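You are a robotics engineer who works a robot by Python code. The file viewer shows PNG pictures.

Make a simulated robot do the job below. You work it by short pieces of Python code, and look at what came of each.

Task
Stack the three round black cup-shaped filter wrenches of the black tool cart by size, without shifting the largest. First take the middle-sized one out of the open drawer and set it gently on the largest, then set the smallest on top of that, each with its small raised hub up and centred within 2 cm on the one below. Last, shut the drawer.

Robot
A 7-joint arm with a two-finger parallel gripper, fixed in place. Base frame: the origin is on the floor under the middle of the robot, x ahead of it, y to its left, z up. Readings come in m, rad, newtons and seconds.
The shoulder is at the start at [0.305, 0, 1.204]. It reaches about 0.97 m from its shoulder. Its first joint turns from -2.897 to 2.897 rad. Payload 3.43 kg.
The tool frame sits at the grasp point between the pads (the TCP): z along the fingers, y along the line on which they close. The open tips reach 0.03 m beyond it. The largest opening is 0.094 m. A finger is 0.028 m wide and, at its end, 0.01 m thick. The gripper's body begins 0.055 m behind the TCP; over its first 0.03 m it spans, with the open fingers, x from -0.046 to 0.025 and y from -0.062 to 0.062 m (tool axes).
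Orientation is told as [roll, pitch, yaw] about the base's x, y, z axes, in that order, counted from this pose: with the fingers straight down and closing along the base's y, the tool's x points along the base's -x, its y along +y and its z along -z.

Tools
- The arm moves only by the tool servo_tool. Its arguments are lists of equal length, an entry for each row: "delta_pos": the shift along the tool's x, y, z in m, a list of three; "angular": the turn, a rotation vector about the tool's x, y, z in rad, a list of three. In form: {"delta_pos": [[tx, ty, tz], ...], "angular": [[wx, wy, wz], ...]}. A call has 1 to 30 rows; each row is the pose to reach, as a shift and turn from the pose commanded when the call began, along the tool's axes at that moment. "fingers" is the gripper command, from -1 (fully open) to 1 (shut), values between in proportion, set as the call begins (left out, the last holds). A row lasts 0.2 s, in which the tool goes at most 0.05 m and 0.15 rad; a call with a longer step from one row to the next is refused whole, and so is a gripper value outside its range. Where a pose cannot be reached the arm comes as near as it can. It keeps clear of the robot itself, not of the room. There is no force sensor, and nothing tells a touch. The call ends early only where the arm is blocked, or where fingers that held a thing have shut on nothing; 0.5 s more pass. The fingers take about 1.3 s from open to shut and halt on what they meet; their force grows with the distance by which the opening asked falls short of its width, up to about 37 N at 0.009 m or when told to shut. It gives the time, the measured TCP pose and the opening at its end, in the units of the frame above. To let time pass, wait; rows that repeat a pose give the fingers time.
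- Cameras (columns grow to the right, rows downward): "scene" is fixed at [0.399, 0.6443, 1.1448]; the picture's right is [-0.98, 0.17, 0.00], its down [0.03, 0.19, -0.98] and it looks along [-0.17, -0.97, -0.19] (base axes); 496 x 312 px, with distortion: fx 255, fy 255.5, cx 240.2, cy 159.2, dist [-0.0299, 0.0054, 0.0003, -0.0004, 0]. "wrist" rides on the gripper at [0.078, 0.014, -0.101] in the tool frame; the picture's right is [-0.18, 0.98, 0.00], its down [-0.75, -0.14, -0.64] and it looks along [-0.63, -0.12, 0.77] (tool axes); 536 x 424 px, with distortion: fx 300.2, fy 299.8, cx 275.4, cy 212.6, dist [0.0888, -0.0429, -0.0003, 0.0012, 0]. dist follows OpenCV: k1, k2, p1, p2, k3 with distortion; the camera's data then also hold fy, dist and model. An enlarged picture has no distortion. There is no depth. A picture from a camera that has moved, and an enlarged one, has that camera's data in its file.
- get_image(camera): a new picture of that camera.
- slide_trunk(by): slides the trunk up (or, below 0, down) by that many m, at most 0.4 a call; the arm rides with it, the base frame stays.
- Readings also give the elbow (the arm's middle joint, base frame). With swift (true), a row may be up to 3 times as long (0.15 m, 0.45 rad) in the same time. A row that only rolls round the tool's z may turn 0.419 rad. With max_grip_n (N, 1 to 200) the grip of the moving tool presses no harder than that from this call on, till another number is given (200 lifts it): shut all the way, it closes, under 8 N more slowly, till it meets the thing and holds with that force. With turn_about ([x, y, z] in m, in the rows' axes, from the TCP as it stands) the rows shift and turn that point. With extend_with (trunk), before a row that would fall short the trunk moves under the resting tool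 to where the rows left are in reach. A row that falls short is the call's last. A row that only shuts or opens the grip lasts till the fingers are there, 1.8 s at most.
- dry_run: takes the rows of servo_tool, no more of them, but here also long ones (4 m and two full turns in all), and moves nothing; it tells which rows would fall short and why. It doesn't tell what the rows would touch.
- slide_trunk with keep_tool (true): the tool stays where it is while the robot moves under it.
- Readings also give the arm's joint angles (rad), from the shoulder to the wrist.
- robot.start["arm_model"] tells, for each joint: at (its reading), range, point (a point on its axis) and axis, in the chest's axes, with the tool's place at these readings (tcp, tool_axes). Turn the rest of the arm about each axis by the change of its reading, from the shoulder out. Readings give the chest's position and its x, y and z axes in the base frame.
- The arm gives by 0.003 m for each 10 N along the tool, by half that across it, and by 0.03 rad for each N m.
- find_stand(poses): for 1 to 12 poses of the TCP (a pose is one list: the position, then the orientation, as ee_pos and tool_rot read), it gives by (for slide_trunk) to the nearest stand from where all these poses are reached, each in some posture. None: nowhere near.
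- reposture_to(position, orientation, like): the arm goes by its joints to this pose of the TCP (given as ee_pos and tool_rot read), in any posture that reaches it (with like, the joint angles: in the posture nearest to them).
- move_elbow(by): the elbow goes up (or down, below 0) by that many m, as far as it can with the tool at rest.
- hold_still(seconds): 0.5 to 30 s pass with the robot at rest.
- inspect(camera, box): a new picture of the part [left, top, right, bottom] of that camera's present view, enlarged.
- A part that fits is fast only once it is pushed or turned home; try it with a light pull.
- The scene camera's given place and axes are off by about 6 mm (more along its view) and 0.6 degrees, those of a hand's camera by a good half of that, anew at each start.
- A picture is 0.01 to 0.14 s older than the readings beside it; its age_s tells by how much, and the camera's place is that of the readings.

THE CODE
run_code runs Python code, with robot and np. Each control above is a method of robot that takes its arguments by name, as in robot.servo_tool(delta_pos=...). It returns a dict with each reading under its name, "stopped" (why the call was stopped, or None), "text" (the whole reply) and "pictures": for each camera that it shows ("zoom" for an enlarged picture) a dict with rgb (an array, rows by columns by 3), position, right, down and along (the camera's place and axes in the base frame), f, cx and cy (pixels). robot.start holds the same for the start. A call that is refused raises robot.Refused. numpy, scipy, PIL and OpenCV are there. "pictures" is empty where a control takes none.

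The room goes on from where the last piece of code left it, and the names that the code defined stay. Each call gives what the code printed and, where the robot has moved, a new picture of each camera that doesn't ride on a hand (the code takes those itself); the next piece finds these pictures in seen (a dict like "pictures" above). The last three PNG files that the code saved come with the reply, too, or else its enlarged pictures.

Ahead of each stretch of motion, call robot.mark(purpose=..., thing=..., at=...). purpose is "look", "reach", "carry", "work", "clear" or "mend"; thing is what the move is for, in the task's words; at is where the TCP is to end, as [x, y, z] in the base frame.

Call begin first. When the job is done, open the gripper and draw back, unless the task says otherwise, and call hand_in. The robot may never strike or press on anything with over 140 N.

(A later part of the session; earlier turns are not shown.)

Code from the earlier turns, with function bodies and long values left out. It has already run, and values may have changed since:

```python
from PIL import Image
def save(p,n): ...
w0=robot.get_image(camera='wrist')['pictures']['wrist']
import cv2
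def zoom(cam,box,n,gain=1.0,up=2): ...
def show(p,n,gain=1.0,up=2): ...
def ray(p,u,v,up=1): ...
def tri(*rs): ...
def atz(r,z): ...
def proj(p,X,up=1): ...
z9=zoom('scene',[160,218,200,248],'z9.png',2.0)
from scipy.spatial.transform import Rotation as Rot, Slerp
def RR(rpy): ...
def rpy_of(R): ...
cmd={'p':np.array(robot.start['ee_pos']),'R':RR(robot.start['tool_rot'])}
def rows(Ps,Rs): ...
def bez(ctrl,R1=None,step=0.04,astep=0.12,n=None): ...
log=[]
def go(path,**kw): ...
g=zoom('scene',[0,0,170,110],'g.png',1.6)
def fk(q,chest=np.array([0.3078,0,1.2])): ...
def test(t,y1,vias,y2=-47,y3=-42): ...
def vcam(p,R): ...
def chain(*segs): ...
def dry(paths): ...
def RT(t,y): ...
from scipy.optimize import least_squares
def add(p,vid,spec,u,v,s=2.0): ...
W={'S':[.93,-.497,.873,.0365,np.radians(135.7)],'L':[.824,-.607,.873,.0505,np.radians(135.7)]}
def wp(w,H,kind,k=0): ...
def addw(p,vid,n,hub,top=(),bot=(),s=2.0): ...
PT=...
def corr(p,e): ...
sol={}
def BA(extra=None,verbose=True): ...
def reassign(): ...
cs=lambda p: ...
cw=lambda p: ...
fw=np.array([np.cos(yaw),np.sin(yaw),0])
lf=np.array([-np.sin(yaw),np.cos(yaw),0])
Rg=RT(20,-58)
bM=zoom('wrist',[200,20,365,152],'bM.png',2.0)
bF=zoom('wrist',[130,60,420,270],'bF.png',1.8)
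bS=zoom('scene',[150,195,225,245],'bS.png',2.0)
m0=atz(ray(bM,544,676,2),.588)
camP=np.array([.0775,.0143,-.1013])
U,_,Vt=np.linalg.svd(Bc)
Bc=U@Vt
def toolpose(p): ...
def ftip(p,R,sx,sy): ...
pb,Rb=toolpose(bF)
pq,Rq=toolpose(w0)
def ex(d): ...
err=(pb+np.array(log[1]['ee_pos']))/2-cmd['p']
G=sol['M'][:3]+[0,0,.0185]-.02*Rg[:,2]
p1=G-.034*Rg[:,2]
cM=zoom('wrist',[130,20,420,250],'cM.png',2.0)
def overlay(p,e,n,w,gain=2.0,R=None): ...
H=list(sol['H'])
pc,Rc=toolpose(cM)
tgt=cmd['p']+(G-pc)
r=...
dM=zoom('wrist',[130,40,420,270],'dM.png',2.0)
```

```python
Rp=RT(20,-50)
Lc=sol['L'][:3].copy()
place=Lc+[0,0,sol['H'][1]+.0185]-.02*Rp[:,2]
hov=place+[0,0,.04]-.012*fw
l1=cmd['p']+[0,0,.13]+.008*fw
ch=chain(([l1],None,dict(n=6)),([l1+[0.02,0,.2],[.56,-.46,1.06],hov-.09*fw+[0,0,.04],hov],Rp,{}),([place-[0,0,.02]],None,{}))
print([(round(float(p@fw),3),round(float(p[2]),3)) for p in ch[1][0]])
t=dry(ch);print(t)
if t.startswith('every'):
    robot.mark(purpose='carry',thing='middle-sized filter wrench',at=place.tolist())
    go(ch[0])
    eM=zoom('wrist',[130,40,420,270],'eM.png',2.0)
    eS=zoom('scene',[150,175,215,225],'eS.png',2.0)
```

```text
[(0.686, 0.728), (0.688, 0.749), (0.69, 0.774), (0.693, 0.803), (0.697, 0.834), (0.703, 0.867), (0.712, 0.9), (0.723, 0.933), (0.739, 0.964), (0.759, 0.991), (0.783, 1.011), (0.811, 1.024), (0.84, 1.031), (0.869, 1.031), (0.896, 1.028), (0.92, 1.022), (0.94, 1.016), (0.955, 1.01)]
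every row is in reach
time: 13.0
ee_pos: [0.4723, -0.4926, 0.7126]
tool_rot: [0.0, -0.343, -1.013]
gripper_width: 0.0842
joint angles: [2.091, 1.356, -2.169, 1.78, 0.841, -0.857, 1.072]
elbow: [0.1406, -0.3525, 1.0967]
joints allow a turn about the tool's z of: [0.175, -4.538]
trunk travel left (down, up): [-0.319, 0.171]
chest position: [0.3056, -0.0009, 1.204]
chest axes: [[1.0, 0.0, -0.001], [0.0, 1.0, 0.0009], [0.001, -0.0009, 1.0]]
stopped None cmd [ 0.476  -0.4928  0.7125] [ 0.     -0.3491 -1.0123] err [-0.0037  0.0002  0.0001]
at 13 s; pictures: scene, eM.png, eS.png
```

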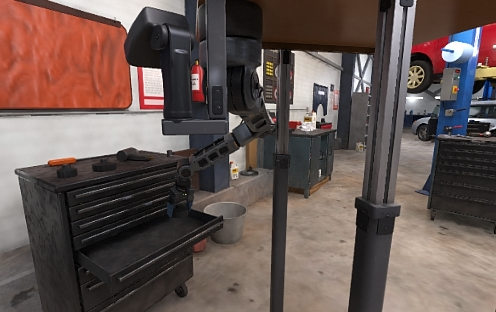

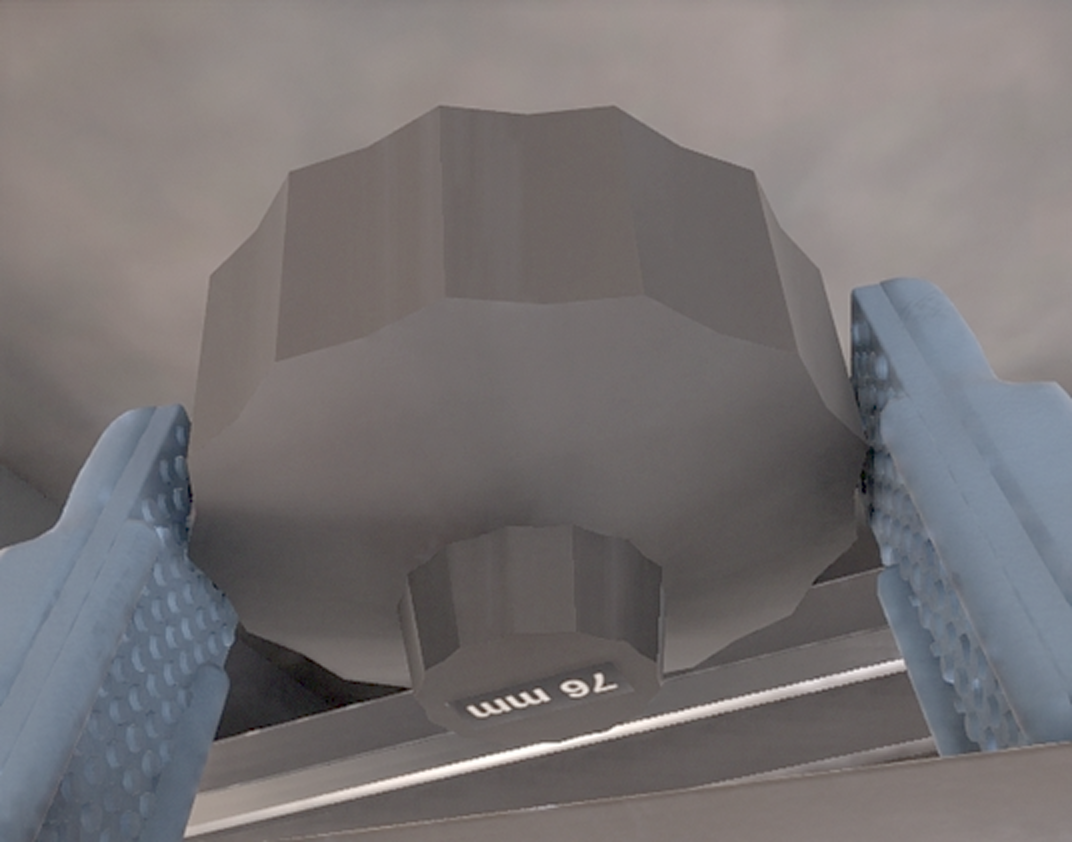

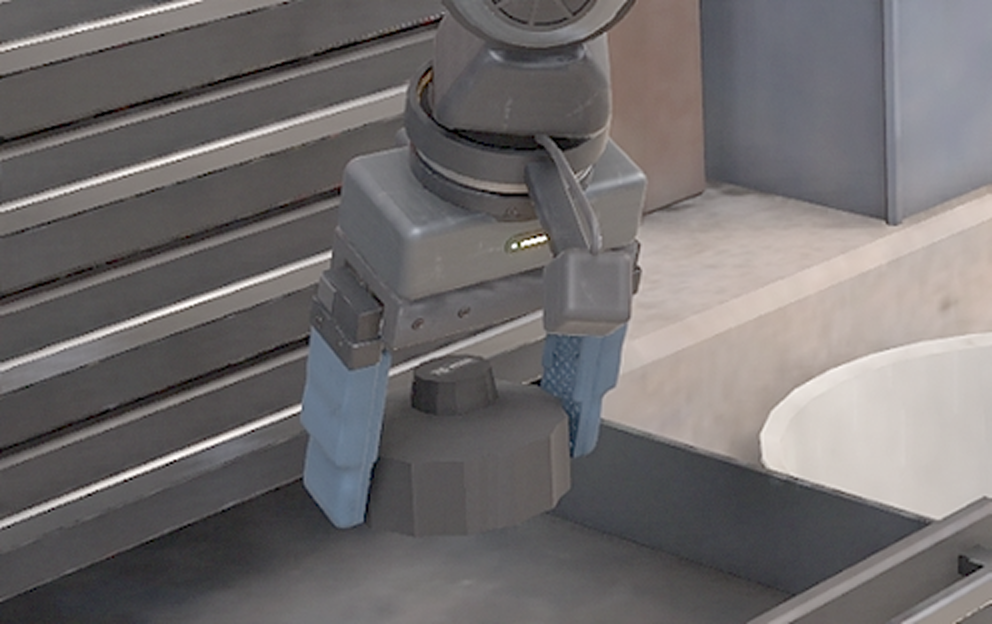

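```python
def fitpose(p,w0_,hub,top,bot,free_tilt=True,e=None):
    c=corr(p,sol['ew'] if e is None else e);Hh=sol['H'];X=[];Q=[]
    off=0
    if hub is not None:
        X.append(wp([0,0,0,w0_[3],0],Hh,'hub'));Q.append(hub);off=np.array(hub)-proj(c,wp(w0_,Hh,'hub'),2)[0]
    for kind,l in(('top',top),('bot',bot)):
        P=proj(c,[wp(w0_,Hh,kind,k) for k in range(14)],2)+off
        for q in l:
            k=int(np.linalg.norm(P-q,axis=1).argmin());X.append(wp([0,0,0,w0_[3],0],Hh,kind,k));Q.append(q)
    X=np.array(X);Q=np.array(Q,float)
    def Rx(x): return Rot.from_rotvec([x[4],x[5],0]).as_matrix()@Rot.from_rotvec([0,0,x[3]]).as_matrix()
    def f(x): return np.r_[(proj(c,X@Rx(x).T+x[:3],2)-Q).ravel(),x[4:]*(1 if free_tilt else 1e5)]
    R=least_squares(f,np.r_[w0_[:3],w0_[4],0,0],x_scale=.001)
    print('fit',R.x,'rms',np.sqrt(np.mean(R.fun**2)).round(2))
    return R.x[:3],Rx(R.x)
pe,Re=toolpose(eM)
g0=np.r_[sol['M'][:3]+pe-toolpose(dM)[0],sol['M'][3:]]
om,Rom=fitpose(eM,g0,(541,696),[(276,361),(445,297),(644,295),(798,352),(867,444)],[(211,276),(289,172),(440,105),(614,105),(753,170),(820,270)])
inh=Re.T@(om-pe);Rinh=Re.T@Rom;print('in hand',inh,Rinh[:,2],np.degrees(np.arctan2(-Rinh[0,2],-Rinh[2,2])))
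place=Lc+[0,0,sol['H'][1]]-Rp@inh
hov=place+[0,0,.038]-.035*fw
ch=chain(([cmd['p']+[0.02,0,.2],[.55,-.455,1.06],hov-.08*fw+[0,0,.04],hov],Rp,{}),([place-[0,0,.02]],None,{}))
print(place,[(round(float(p@fw),3),round(float(p[2]),3)) for p in ch[0][0]])
t=dry(ch);print(t)
if t.startswith('every'):
    robot.mark(purpose='carry',thing='middle-sized filter wrench',at=place.tolist())
    go(ch[0])
    fM=zoom('wrist',[130,0,420,230],'fM.png',2.0)
    fS=zoom('scene',[65,130,145,180],'fS.png',2.0)
    overlay(fM,sol['ew'],'fMo.png',[sol['L']])
```

```text
fit [ 0.4773 -0.4976  0.6758  2.5922  0.0019 -0.0005] rms 0.53
in hand [0.0061 0.0001 0.037 ] [-0.3388 -0.002  -0.9409] 19.8030445267067
[ 0.7978 -0.569   0.9694] [(0.686, 0.728), (0.688, 0.748), (0.69, 0.773), (0.692, 0.8), (0.696, 0.83), (0.7, 0.863), (0.707, 0.896), (0.717, 0.928), (0.73, 0.959), (0.747, 0.986), (0.769, 1.007), (0.795, 1.022), (0.823, 1.029), (0.85, 1.03), (0.876, 1.026), (0.898, 1.021), (0.917, 1.014), (0.931, 1.007)]
every row is in reach
time: 17.0
ee_pos: [0.7726, -0.543, 1.0104]
tool_rot: [-0.003, -0.344, -0.878]
gripper_width: 0.0842
joint angles: [1.471, 1.703, -1.754, 1.337, 1.497, -1.173, 0.787]
elbow: [0.383, -0.3943, 1.2503]
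joints allow a turn about the tool's z of: [2.269, -3.665]
trunk travel left (down, up): [-0.319, 0.171]
chest position: [0.3061, -0.001, 1.2039]
chest axes: [[1.0, 0.0, -0.0014], [0.0, 1.0, 0.001], [0.0014, -0.001, 1.0]]
stopped None cmd [ 0.773  -0.5442  1.0074] [-0.     -0.3491 -0.8727] err [-0.0004  0.0012  0.003 ]
at 17 s; pictures: scene, fM.png, fS.png, fMo.png
```

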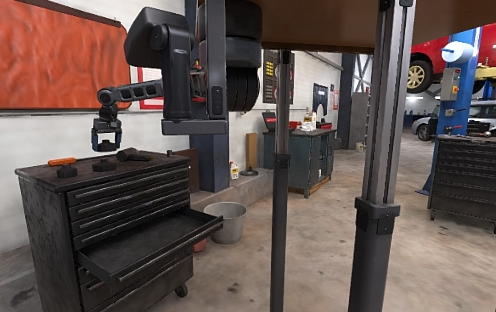

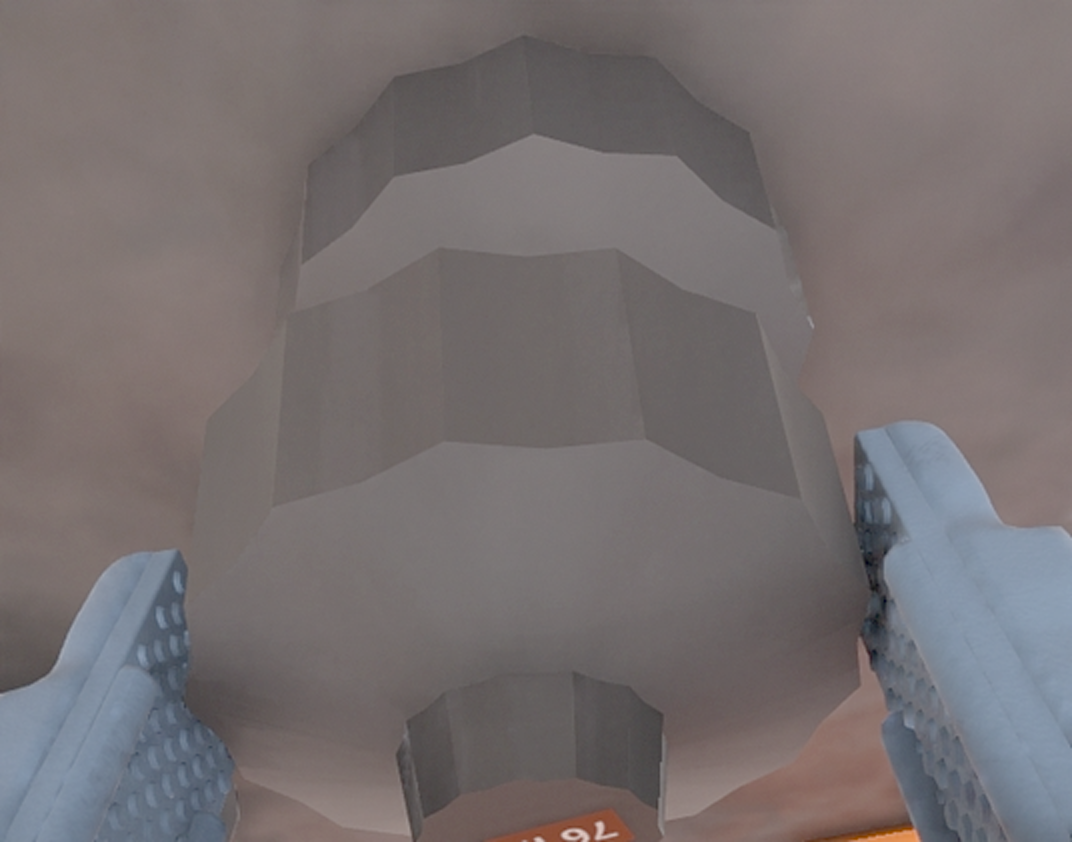

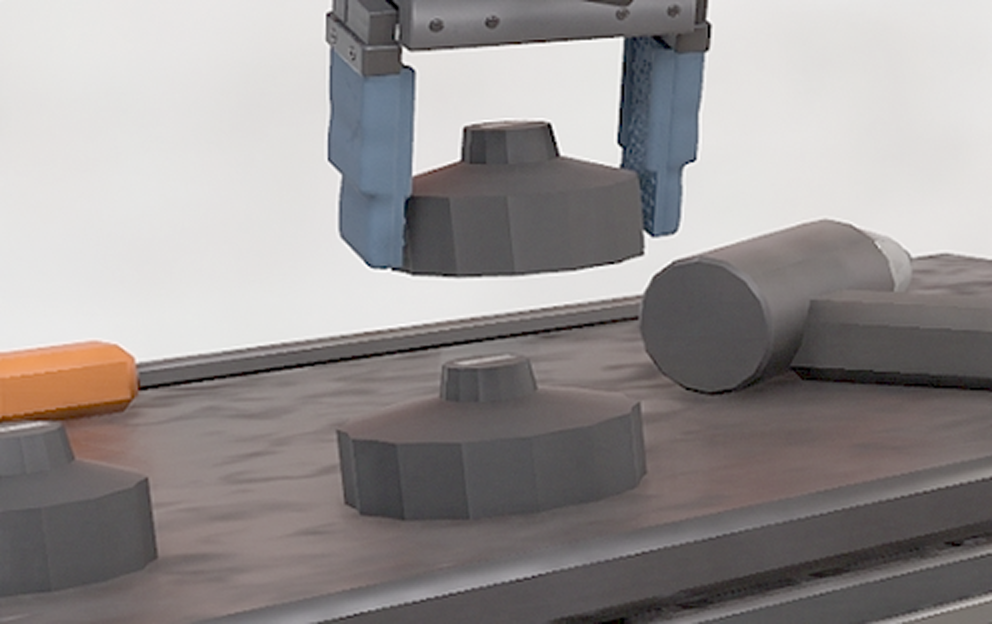

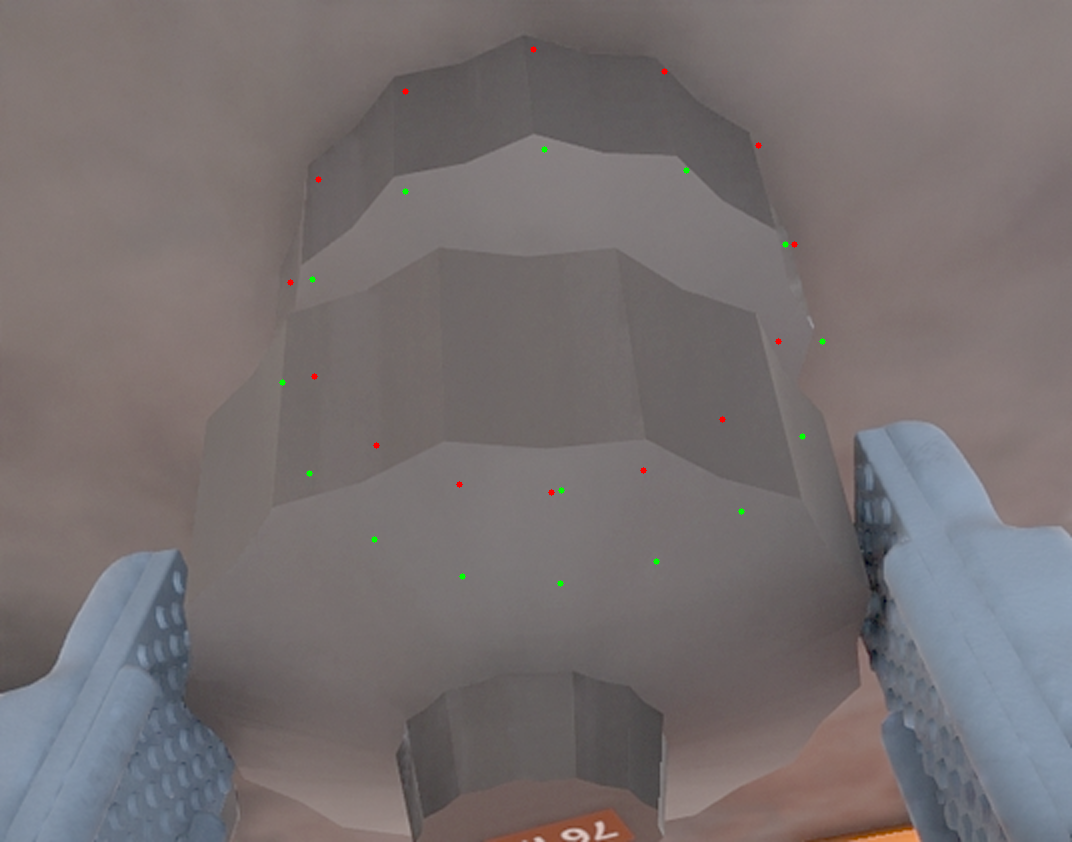

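```python
Ltop=[(302,264),(394,177),(534,134),(677,156),(777,230),(813,328)];Lbot=[(308,166),(395,76),(524,35),(656,57),(749,132)]
oL,RoL=fitpose(fM,sol['L'],None,Ltop,Lbot,free_tilt=False)
pf,Rf=toolpose(fM)
def wpar(o,R,r): return np.r_[o,r,np.arctan2(R[1,0],R[0,0])]
om,Rom=fitpose(fM,wpar(pf+Rf@inh,Rf@Rinh,sol['M'][3]),None,[(273,507),(444,441),(647,439),(802,498)],[(207,420),(287,315),(439,247),(616,248),(756,313),(823,414)])
print('inh',Rf.T@(om-pf),'L-M',oL-om)
print(proj(cs(fS),[oL+[0,0,.0485],om+[0,0,.0485]],2))
tgt=cmd['p']+(oL+[0,0,sol['H'][1]]-om)
print(tgt)
if np.linalg.norm(tgt-place)<.01:
    robot.mark(purpose='carry',thing='middle-sized filter wrench',at=tgt.tolist())
    go(bez([tgt+[0,0,.028],tgt+[0,0,.006]],None,n=5))
    gM=zoom('wrist',[130,0,420,230],'gM.png',2.0)
    gS=zoom('scene',[75,140,135,178],'gS.png',2.0)
    overlay(gM,sol['ew'],'gM.png',[wpar(oL,RoL,sol['L'][3])])
    pg,Rgg=toolpose(gM);print(pg+Rgg@inh-oL)
```

```text
fit [ 0.8003 -0.5736  0.8825  2.5834  0.      0.    ] rms 0.62
fit [ 0.7765 -0.5485  0.9725  2.7244 -0.0016  0.0017] rms 0.36
inh [0.0062 0.0001 0.0366] L-M [ 0.0238 -0.0251 -0.09  ]
[[492.4198 364.407 ]
 [514.366  127.4041]]
[ 0.7969 -0.5693  0.9659]
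time: 18.5
ee_pos: [0.7953, -0.5709, 0.9732]
tool_rot: [-0.003, -0.347, -0.878]
gripper_width: 0.0842
joint angles: [1.384, 1.649, -1.792, 1.148, 1.513, -1.127, 0.689]
elbow: [0.4161, -0.3884, 1.2186]
joints allow a turn about the tool's z of: [2.269, -3.665]
trunk travel left (down, up): [-0.319, 0.171]
chest position: [0.3078, -0.0014, 1.1987]
chest axes: [[1.0, 0.0, -0.0014], [0.0, 1.0, 0.001], [0.0014, -0.001, 1.0]]
stopped None cmd [ 0.7969 -0.5693  0.9719] [ 0.     -0.3491 -0.8727] err [-0.0016 -0.0016  0.0013]
[-0.0003 -0.0018  0.0551]
at 19 s; pictures: scene, gS.png, gM.png
```

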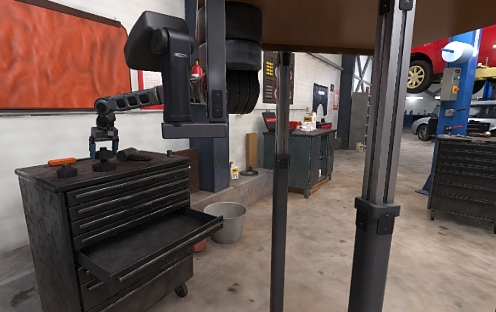

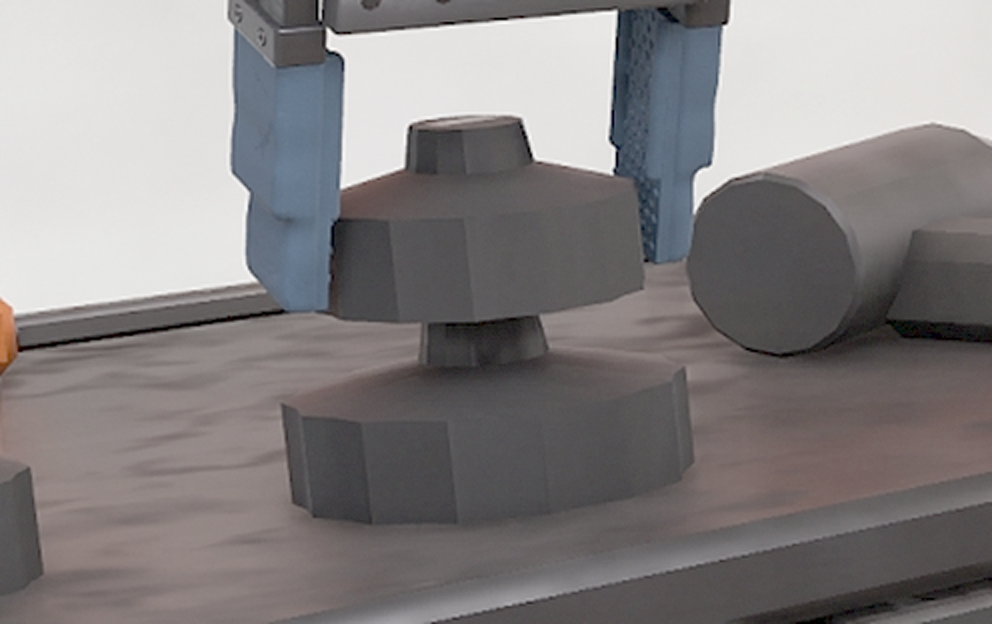

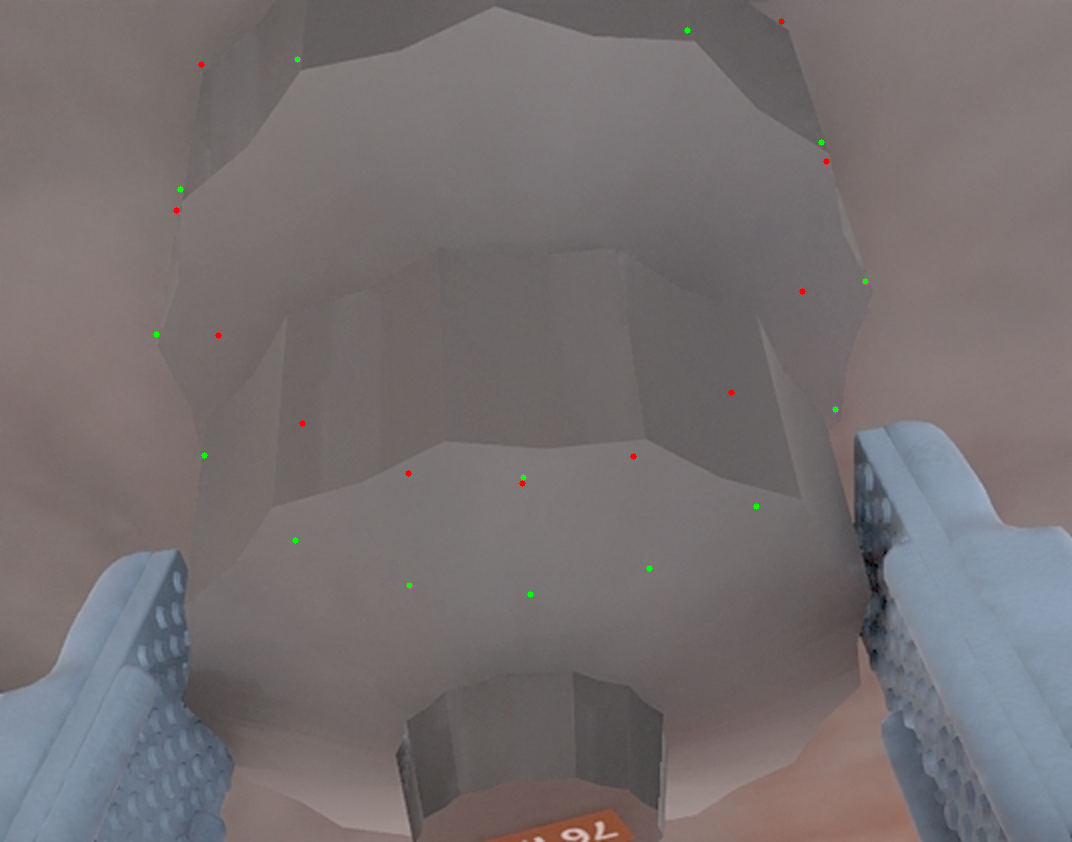

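```python
oL2,RoL2=fitpose(gM,wpar(oL,RoL,sol['L'][3]),None,[(160,346),(183,201),(301,70),(495,7),(695,41),(829,152),(872,291)],[(788,28)],free_tilt=False)
inh=Rf.T@(om-pf)
rel=pg+Rgg@inh-oL2;print('rel',rel)
def shift(a,b,box,m=45):
    x0,y0,x1,y1=[v//2 for v in box]
    A=cv2.cvtColor(np.asarray(a['rgb']).astype(np.uint8),cv2.COLOR_RGB2GRAY).astype(np.float32);B=cv2.cvtColor(np.asarray(b['rgb']).astype(np.uint8),cv2.COLOR_RGB2GRAY).astype(np.float32)
    X0,Y0=max(0,x0-m),max(0,y0-m)
    r=cv2.matchTemplate(B[Y0:y1+m,X0:x1+m],A[y0:y1,x0:x1],cv2.TM_CCOEFF_NORMED);j,i=np.unravel_index(r.argmax(),r.shape)
    sp=lambda l,c,h:0.5*(l-h)/(l-2*c+h)
    try: return 2*np.array([X0+i+sp(*r[j,i-1:i+2])-x0,Y0+j+sp(*r[j-1:j+2,i])-y0]),float(r.max())
    except Exception: return 2*np.array([X0+i-x0,Y0+j-y0]),float(r.max())
pxmm=(proj(cs(gS),oL+[0,0,.09],2)-proj(cs(gS),oL+[0,0,.1],2))[0]/10;print('px per mm down',pxmm)
tgt=cmd['p']-rel+[0,0,sol['H'][1]-.0025]
robot.mark(purpose='carry',thing='middle-sized filter wrench',at=tgt.tolist())
go(bez([tgt+[0,0,.006],tgt],None,n=4))
hM=zoom('wrist',[130,0,420,230],'hM.png',2.0)
hS=zoom('scene',[75,140,135,178],'hS.png',2.0)
s,q=shift(gS,hS,(380,100,560,200));print('wrench moved',s,q,s[1]/pxmm[1],'mm; large',shift(gS,hS,(270,430,710,540)))
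print(toolpose(hM)[0]-pg,rpy_of(toolpose(hM)[1])-rpy_of(Rgg))
```

```text
fit [ 0.8009 -0.5734  0.8847  2.5859  0.      0.    ] rms 0.69
rel [-0.001  -0.0019  0.0532]
px per mm down [0.379 3.605]
time: 19.5
ee_pos: [0.794, -0.568, 0.9685]
tool_rot: [-0.001, -0.347, -0.878]
gripper_width: 0.0842
joint angles: [1.384, 1.642, -1.794, 1.155, 1.503, -1.124, 0.698]
elbow: [0.419, -0.386, 1.2199]
joints allow a turn about the tool's z of: [2.269, -3.665]
trunk travel left (down, up): [-0.314, 0.176]
chest position: [0.3077, -0.0013, 1.199]
chest axes: [[1.0, 0.0, -0.0013], [0.0, 1.0, 0.0009], [0.0013, -0.0009, 1.0]]
stopped None cmd [ 0.7979 -0.5674  0.9647] [ 0.     -0.3491 -0.8727] err [-0.0039 -0.0006  0.0038]
wrench moved [-3.0982 17.3262] 0.9908046722412109 4.806102448736218 mm; large (array([-0.0259,  0.0262]), 0.9926686882972717)
[ 0.0009  0.0014 -0.0039] [ 0.0019  0.0004 -0.001 ]
at 20 s; pictures: scene, hM.png, hS.png
```

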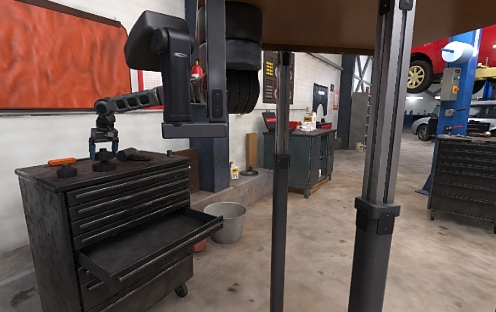

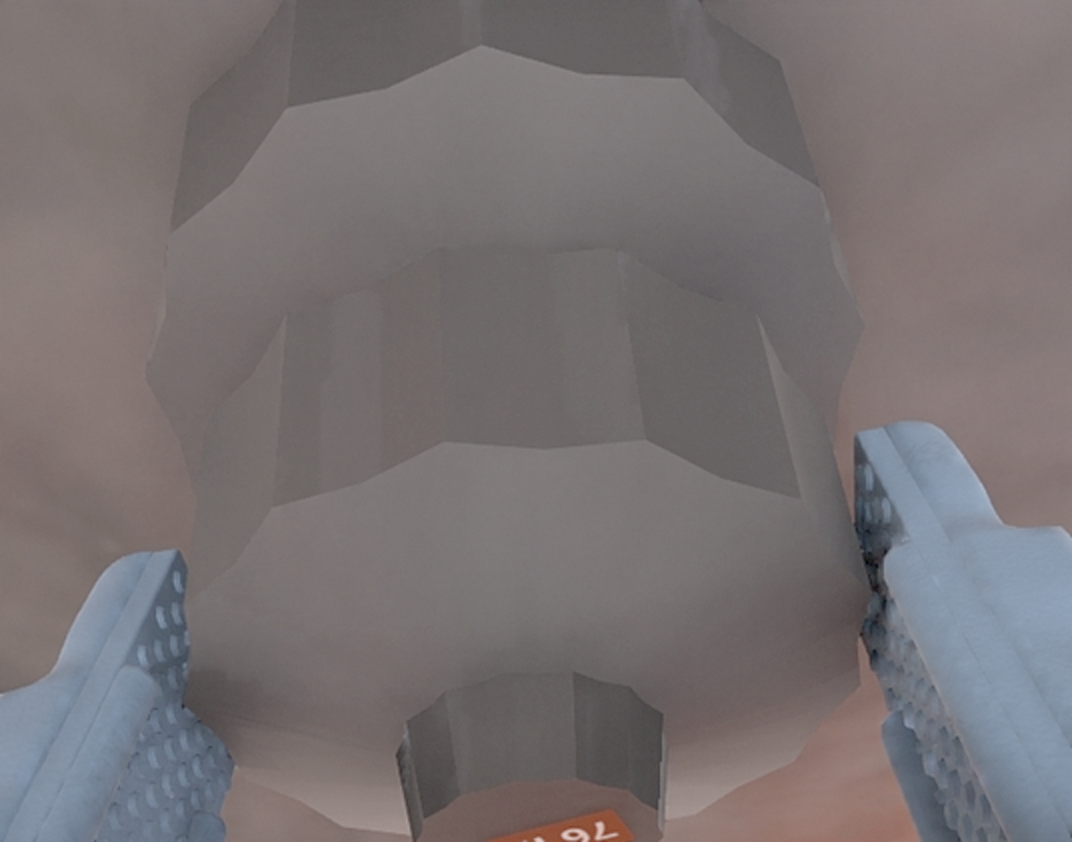

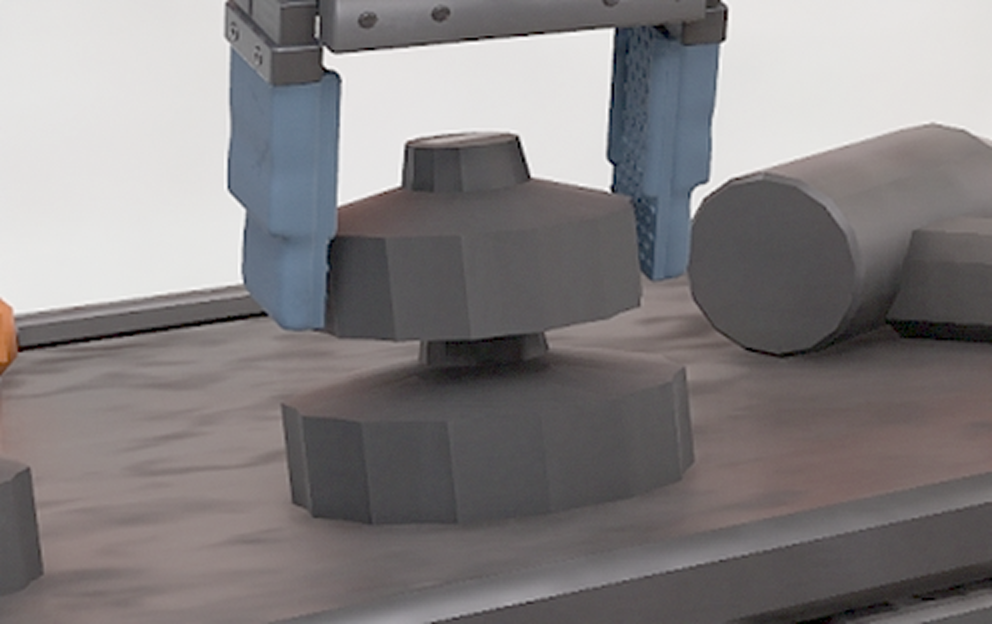

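```python
print('in-hand shift f->g',shift(fM,gM,(400,660,680,830),10),'g->h',shift(gM,hM,(400,660,680,830),10))
oL3,RoL3=fitpose(hM,wpar(oL2,RoL2,sol['L'][3]),None,[(146,374),(170,234),(287,108),(482,45),(685,79),(820,187),(864,325)],[(780,62),(191,104)],free_tilt=False)
ph,Rh=toolpose(hM);print('rel',ph+Rh@inh-oL3)
go(bez([cmd['p']-[0,0,.0025]],None,n=2))
iM=zoom('wrist',[130,0,420,230],'iM.png',2.0)
iS=zoom('scene',[75,140,135,178],'iS.png',2.0)
s,q=shift(hS,iS,(380,115,560,215));print('wrench moved',s,q,s[1]/pxmm[1],'mm; large',shift(gS,iS,(270,430,710,540)))
print('in-hand shift',shift(hM,iM,(400,660,680,830),10),toolpose(iM)[0]-ph)
```

```text
in-hand shift f->g (array([ 0.0534, -0.0171]), 0.9768638610839844) g->h (array([ 0.0174, -0.0212]), 0.9908791184425354)
fit [ 0.8012 -0.5742  0.8852  2.5791  0.     -0.    ] rms 0.8
rel [-0.0003  0.0003  0.0488]
time: 20.1
ee_pos: [0.7941, -0.568, 0.9684]
tool_rot: [-0.004, -0.351, -0.879]
gripper_width: 0.0842
joint angles: [1.384, 1.642, -1.792, 1.155, 1.499, -1.122, 0.7]
elbow: [0.4191, -0.3867, 1.2194]
joints allow a turn about the tool's z of: [2.269, -3.665]
trunk travel left (down, up): [-0.314, 0.176]
chest position: [0.3074, -0.0011, 1.1991]
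chest axes: [[1.0, 0.0, -0.0011], [0.0, 1.0, 0.0007], [0.0011, -0.0007, 1.0]]
stopped None cmd [ 0.7979 -0.5674  0.9622] [ 0.     -0.3491 -0.8727] err [-0.0038 -0.0006  0.0062]
wrench moved [-0.2283  0.1541] 0.9987393617630005 0.042739449133766164 mm; large (array([-0.1034,  0.1009]), 0.9931690692901611)
in-hand shift (array([0.0178, 0.0041]), 0.9913505911827087) [-0.0003  0.0014 -0.0024]
at 20 s; pictures: scene, iM.png, iS.png
```

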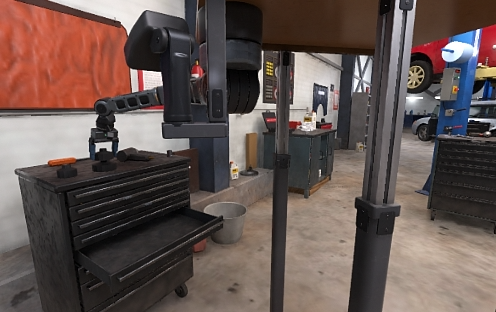

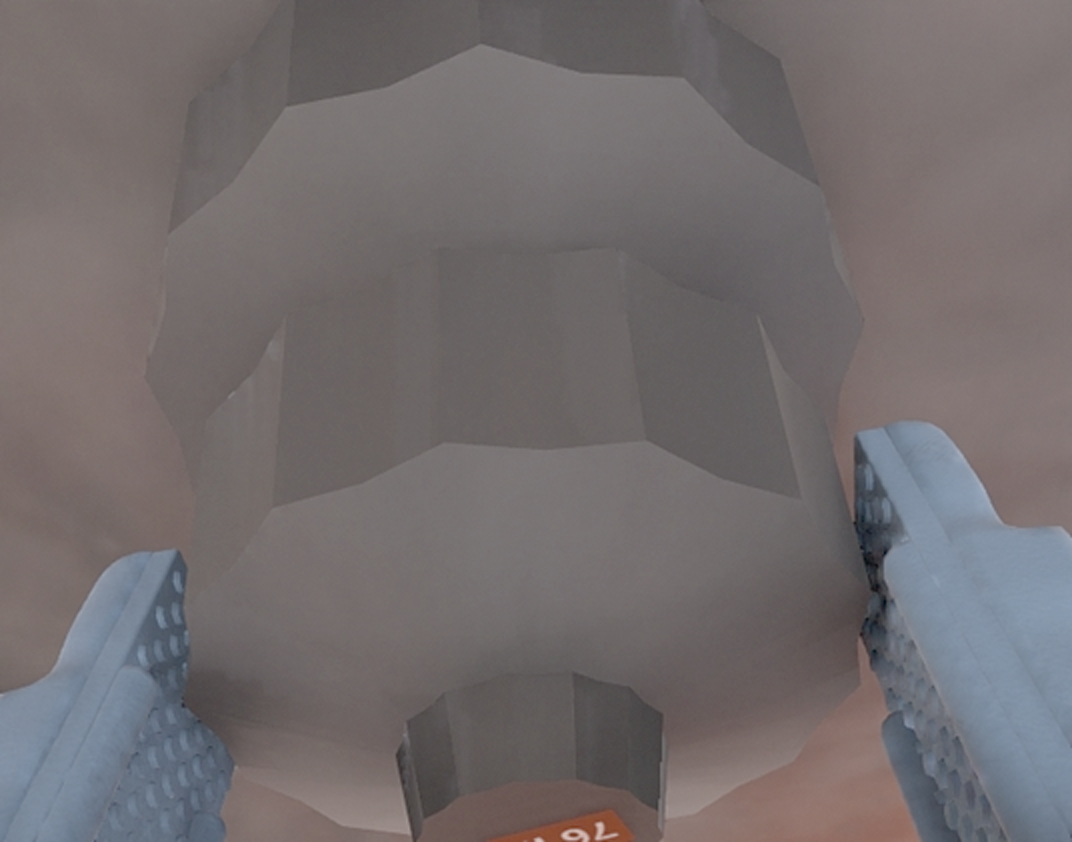

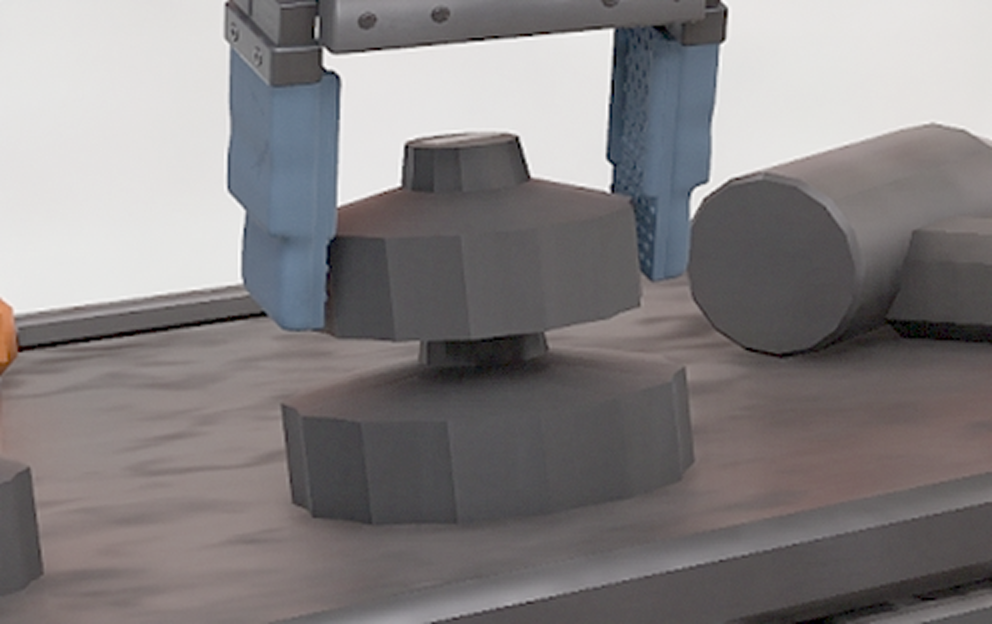

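```python
Rsm=RT(20,-32)
Sc=np.array([sol['S'][0]-.001,sol['S'][1],.884])
Gs=Sc+[0,0,.0185]-.02*Rsm[:,2]
pres=Gs-.052*Rsm[:,2]
u0=cmd['p']+[-.001,0,.0045]
u1=u0+[0,0,.058]
ch=chain(([u1],None,dict(n=4)),([u1+[0,0,.03],pres+[0,0,.11],pres],Rsm,dict(n=9)),([Gs+.008*fw],None,{}))
t=dry(ch);print(t)
print([(round(float((p-u1)@lf),3),round(float(p[2]),3)) for p in ch[1][0]])
if t.startswith('every'):
    robot.mark(purpose='clear',thing='middle-sized filter wrench',at=u1.tolist())
    r=go(([u0]*2,[cmd['R']]*2),fingers=-1)
    if r['gripper_width']>.092:
        go(bez([u1],None,n=4))
        jS=zoom('scene',[75,140,135,178],'jS.png',2.0)
        jM=zoom('wrist',[130,0,420,230],'jM.png',2.0)
        print(shift(iS,jS,(380,115,560,215)),shift(gS,jS,(270,430,710,540)))
```

```text
every row is in reach
[(0.007, 1.036), (0.025, 1.045), (0.049, 1.05), (0.077, 1.049), (0.104, 1.041), (0.125, 1.025), (0.138, 1.004), (0.143, 0.984), (0.144, 0.97)]
time: 21.0
ee_pos: [0.7946, -0.5674, 0.9668]
tool_rot: [-0.003, -0.349, -0.87]
gripper_width: 0.094
joint angles: [1.389, 1.641, -1.791, 1.164, 1.497, -1.121, 0.695]
elbow: [0.4126, -0.3907, 1.2189]
joints allow a turn about the tool's z of: [2.269, -3.665]
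trunk travel left (down, up): [-0.314, 0.176]
chest position: [0.3078, -0.0014, 1.1988]
chest axes: [[1.0, 0.0, -0.0014], [0.0, 1.0, 0.001], [0.0014, -0.001, 1.0]]
stopped None cmd [ 0.7969 -0.5674  0.9667] [ 0.     -0.3491 -0.8727] err [-0.0023  0.      0.0001]
time: 22.2
ee_pos: [0.7947, -0.5668, 1.0266]
tool_rot: [-0.005, -0.349, -0.87]
gripper_width: 0.094
joint angles: [1.393, 1.723, -1.752, 1.162, 1.566, -1.187, 0.67]
elbow: [0.4133, -0.387, 1.2494]
joints allow a turn about the tool's z of: [2.269, -3.665]
trunk travel left (down, up): [-0.314, 0.176]
chest position: [0.306, -0.0004, 1.1966]
chest axes: [[1.0, 0.0, -0.0014], [0.0, 1.0, 0.001], [0.0014, -0.001, 1.0]]
stopped None cmd [ 0.7969 -0.5674  1.0247] [ 0.     -0.3491 -0.8727] err [-0.0022  0.0006  0.0019]
(array([0.2517, 0.1861]), 0.9971256256103516) (array([-0.1274, -0.0165]), 0.9917391538619995)
at 22 s; pictures: scene, jS.png, jM.png
```

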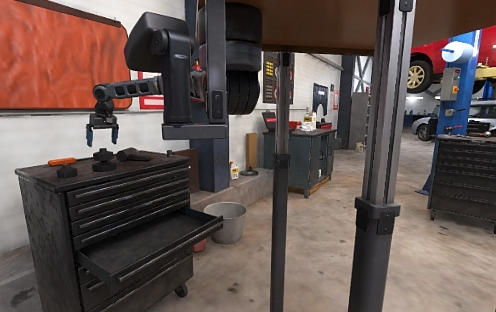

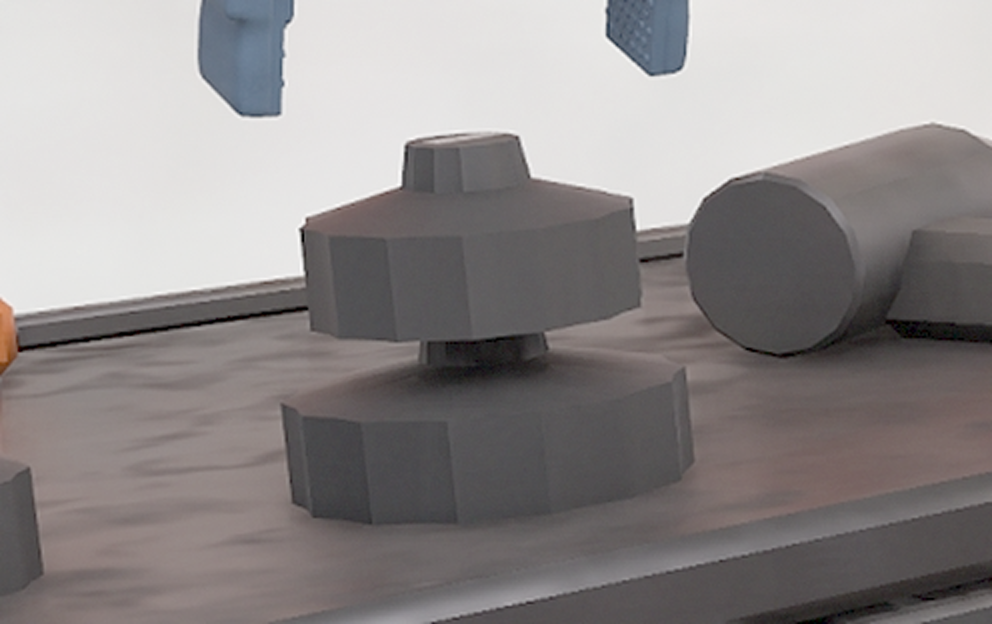

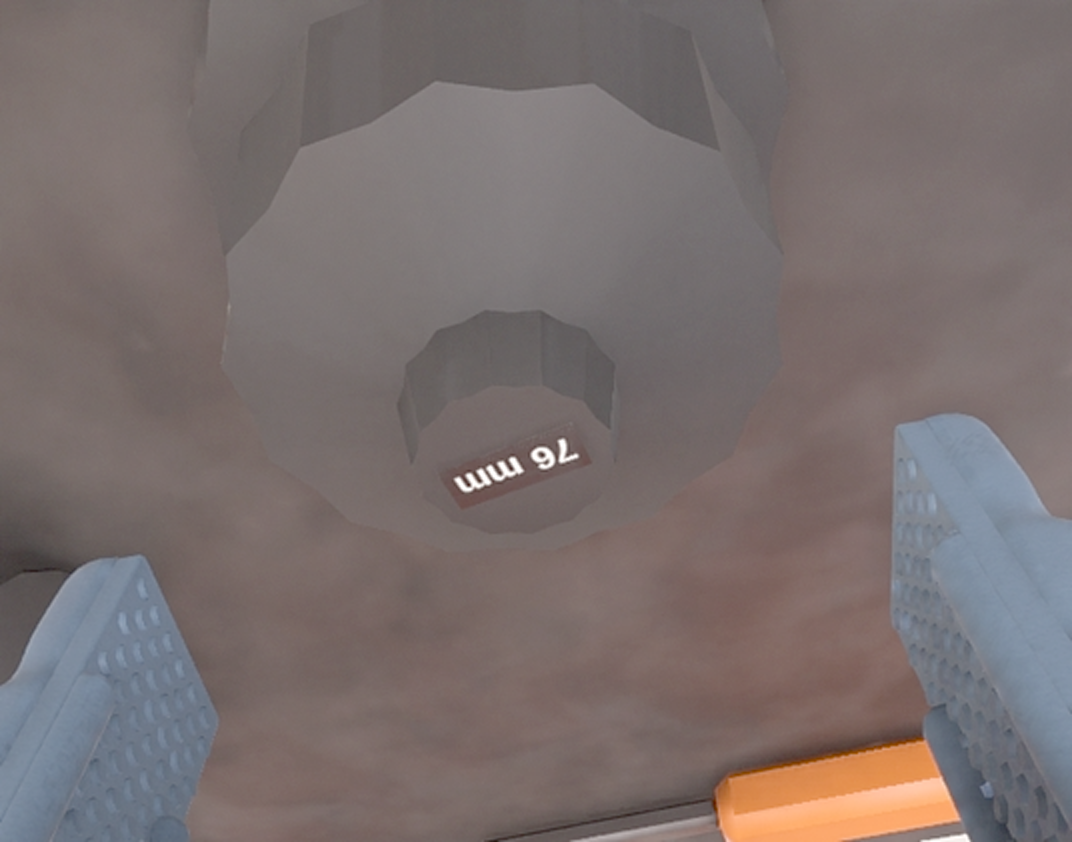

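```python
oM,RoM=fitpose(jM,wpar(ph+Rh@inh,Rh@Rinh,sol['M'][3]),(516,466),[(221,361),(226,255),(300,148),(436,81),(594,84),(721,151),(782,256),(779,368)],[(310,25),(692,31)])
robot.mark(purpose='reach',thing='smallest filter wrench',at=Gs.tolist())
go(bez([u1+[0,0,.03],pres+[0,0,.11],pres],Rsm,n=9))
kM=zoom('wrist',[130,0,420,230],'kM.png',2.0)
overlay(kM,sol['ew'],'kMo.png',[sol['S']])
```

```text
fit [ 0.8011 -0.573   0.9319  2.7266  0.0038  0.0017] rms 1.5
time: 24.4
ee_pos: [0.8904, -0.4617, 0.9711]
tool_rot: [-0.001, -0.347, -0.559]
gripper_width: 0.094
joint angles: [1.22, 1.632, -1.763, 1.178, 1.52, -1.117, 0.555]
elbow: [0.4783, -0.3669, 1.2157]
joints allow a turn about the tool's z of: [2.443, -3.491]
trunk travel left (down, up): [-0.314, 0.176]
chest position: [0.307, -0.0009, 1.1972]
chest axes: [[1.0, 0.0001, -0.0015], [-0.0001, 1.0, 0.0009], [0.0015, -0.0009, 1.0]]
stopped None cmd [ 0.8939 -0.4615  0.9702] [ 0.     -0.3491 -0.5585] err [-0.0035 -0.0002  0.0009]
at 24 s; pictures: scene, kM.png, kMo.png
```

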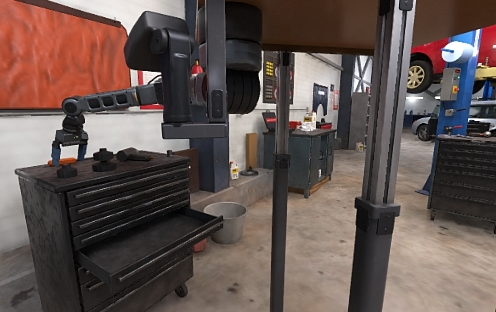

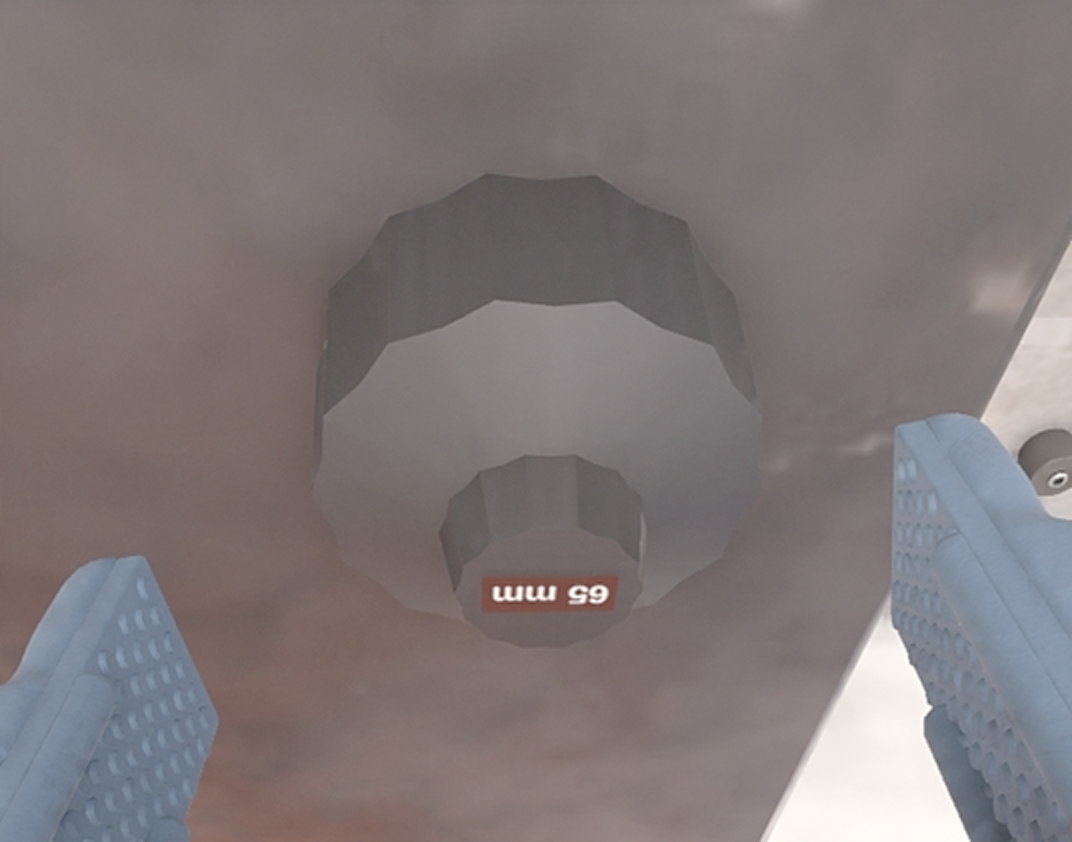

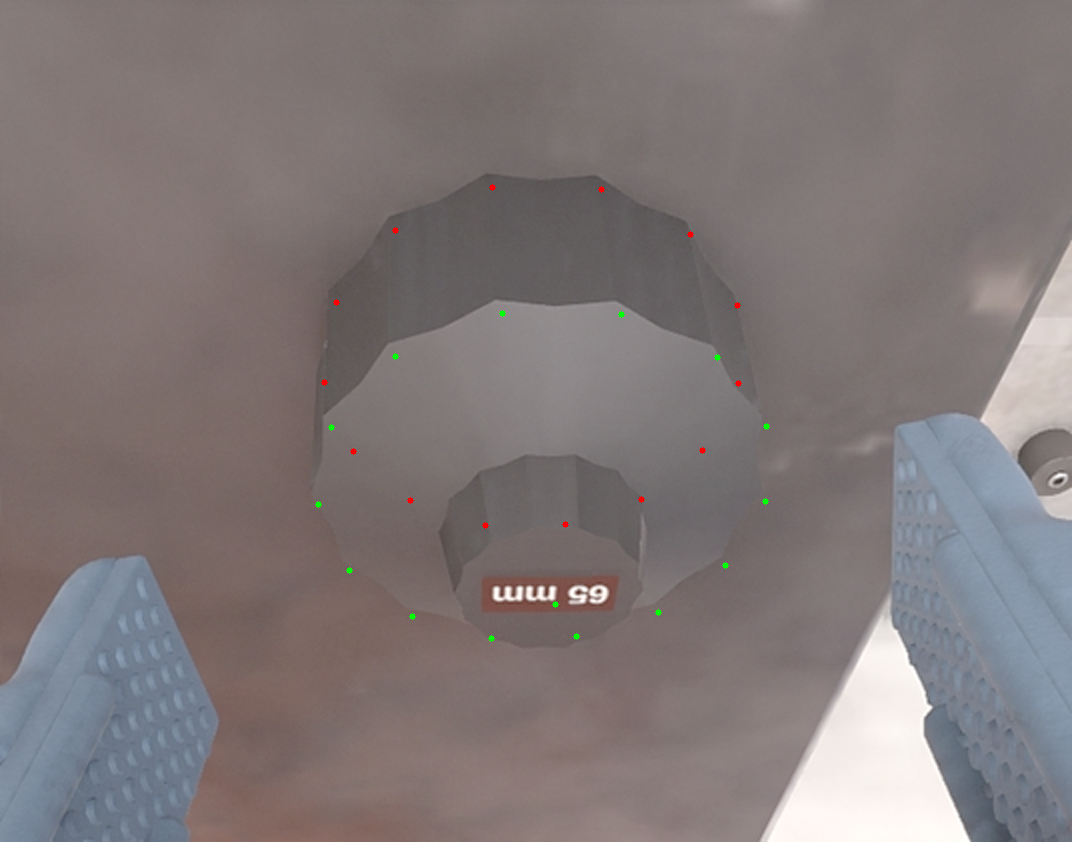

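```python
oS,RoS=fitpose(kM,sol['S'],(550,594),[(311,492),(324,415),(388,343),(496,299),(617,301),(713,345),(762,414),(761,489),(721,554)],[(329,289),(389,216),(487,173),(596,175),(686,220),(734,292)],free_tilt=False)
pk,Rk=toolpose(kM)
Gs=oS+[0,0,.019]-.02*Rsm[:,2]
tgt=cmd['p']+Gs-pk;print(Gs,tgt)
robot.mark(purpose='reach',thing='smallest filter wrench',at=Gs.tolist())
r=go(bez([tgt],None,n=5))
if not r['stopped']:
    r=go(([cmd['p']],[cmd['R']]),fingers=1,max_grip_n=25)
lM=zoom('wrist',[130,40,420,270],'lM.png',2.0)
lS=zoom('scene',[40,140,135,200],'lS.png',2.0)
```

```text
fit [ 0.914  -0.4739  0.8833  2.5828  0.      0.    ] rms 0.7
[ 0.9082 -0.4703  0.9211] [ 0.9104 -0.4697  0.9205]
time: 25.9
ee_pos: [0.9091, -0.4695, 0.921]
tool_rot: [-0.001, -0.349, -0.559]
gripper_width: 0.094
joint angles: [1.152, 1.566, -1.798, 1.045, 1.513, -1.061, 0.503]
elbow: [0.5045, -0.3542, 1.1822]
joints allow a turn about the tool's z of: [2.443, -3.491]
trunk travel left (down, up): [-0.314, 0.176]
chest position: [0.3065, -0.0021, 1.1928]
chest axes: [[1.0, 0.0, -0.0016], [0.0, 1.0, 0.0009], [0.0016, -0.0009, 1.0]]
stopped None cmd [ 0.9104 -0.4697  0.9205] [ 0.     -0.3491 -0.5585] err [-0.0013  0.0002  0.0005]
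time: 27.5
ee_pos: [0.9089, -0.4703, 0.9212]
tool_rot: [0.001, -0.347, -0.559]
gripper_width: 0.0737
joint angles: [1.15, 1.562, -1.794, 1.04, 1.515, -1.063, 0.496]
elbow: [0.5034, -0.3525, 1.1812]
joints allow a turn about the tool's z of: [2.443, -3.491]
trunk travel left (down, up): [-0.309, 0.181]
chest position: [0.3065, -0.0021, 1.1932]
chest axes: [[1.0, 0.0, -0.0016], [0.0, 1.0, 0.0008], [0.0016, -0.0008, 1.0]]
stopped None cmd [ 0.9104 -0.4697  0.9205] [ 0.     -0.3491 -0.5585] err [-0.0015 -0.0006  0.0007]
at 27 s; pictures: scene, lM.png, lS.png
```

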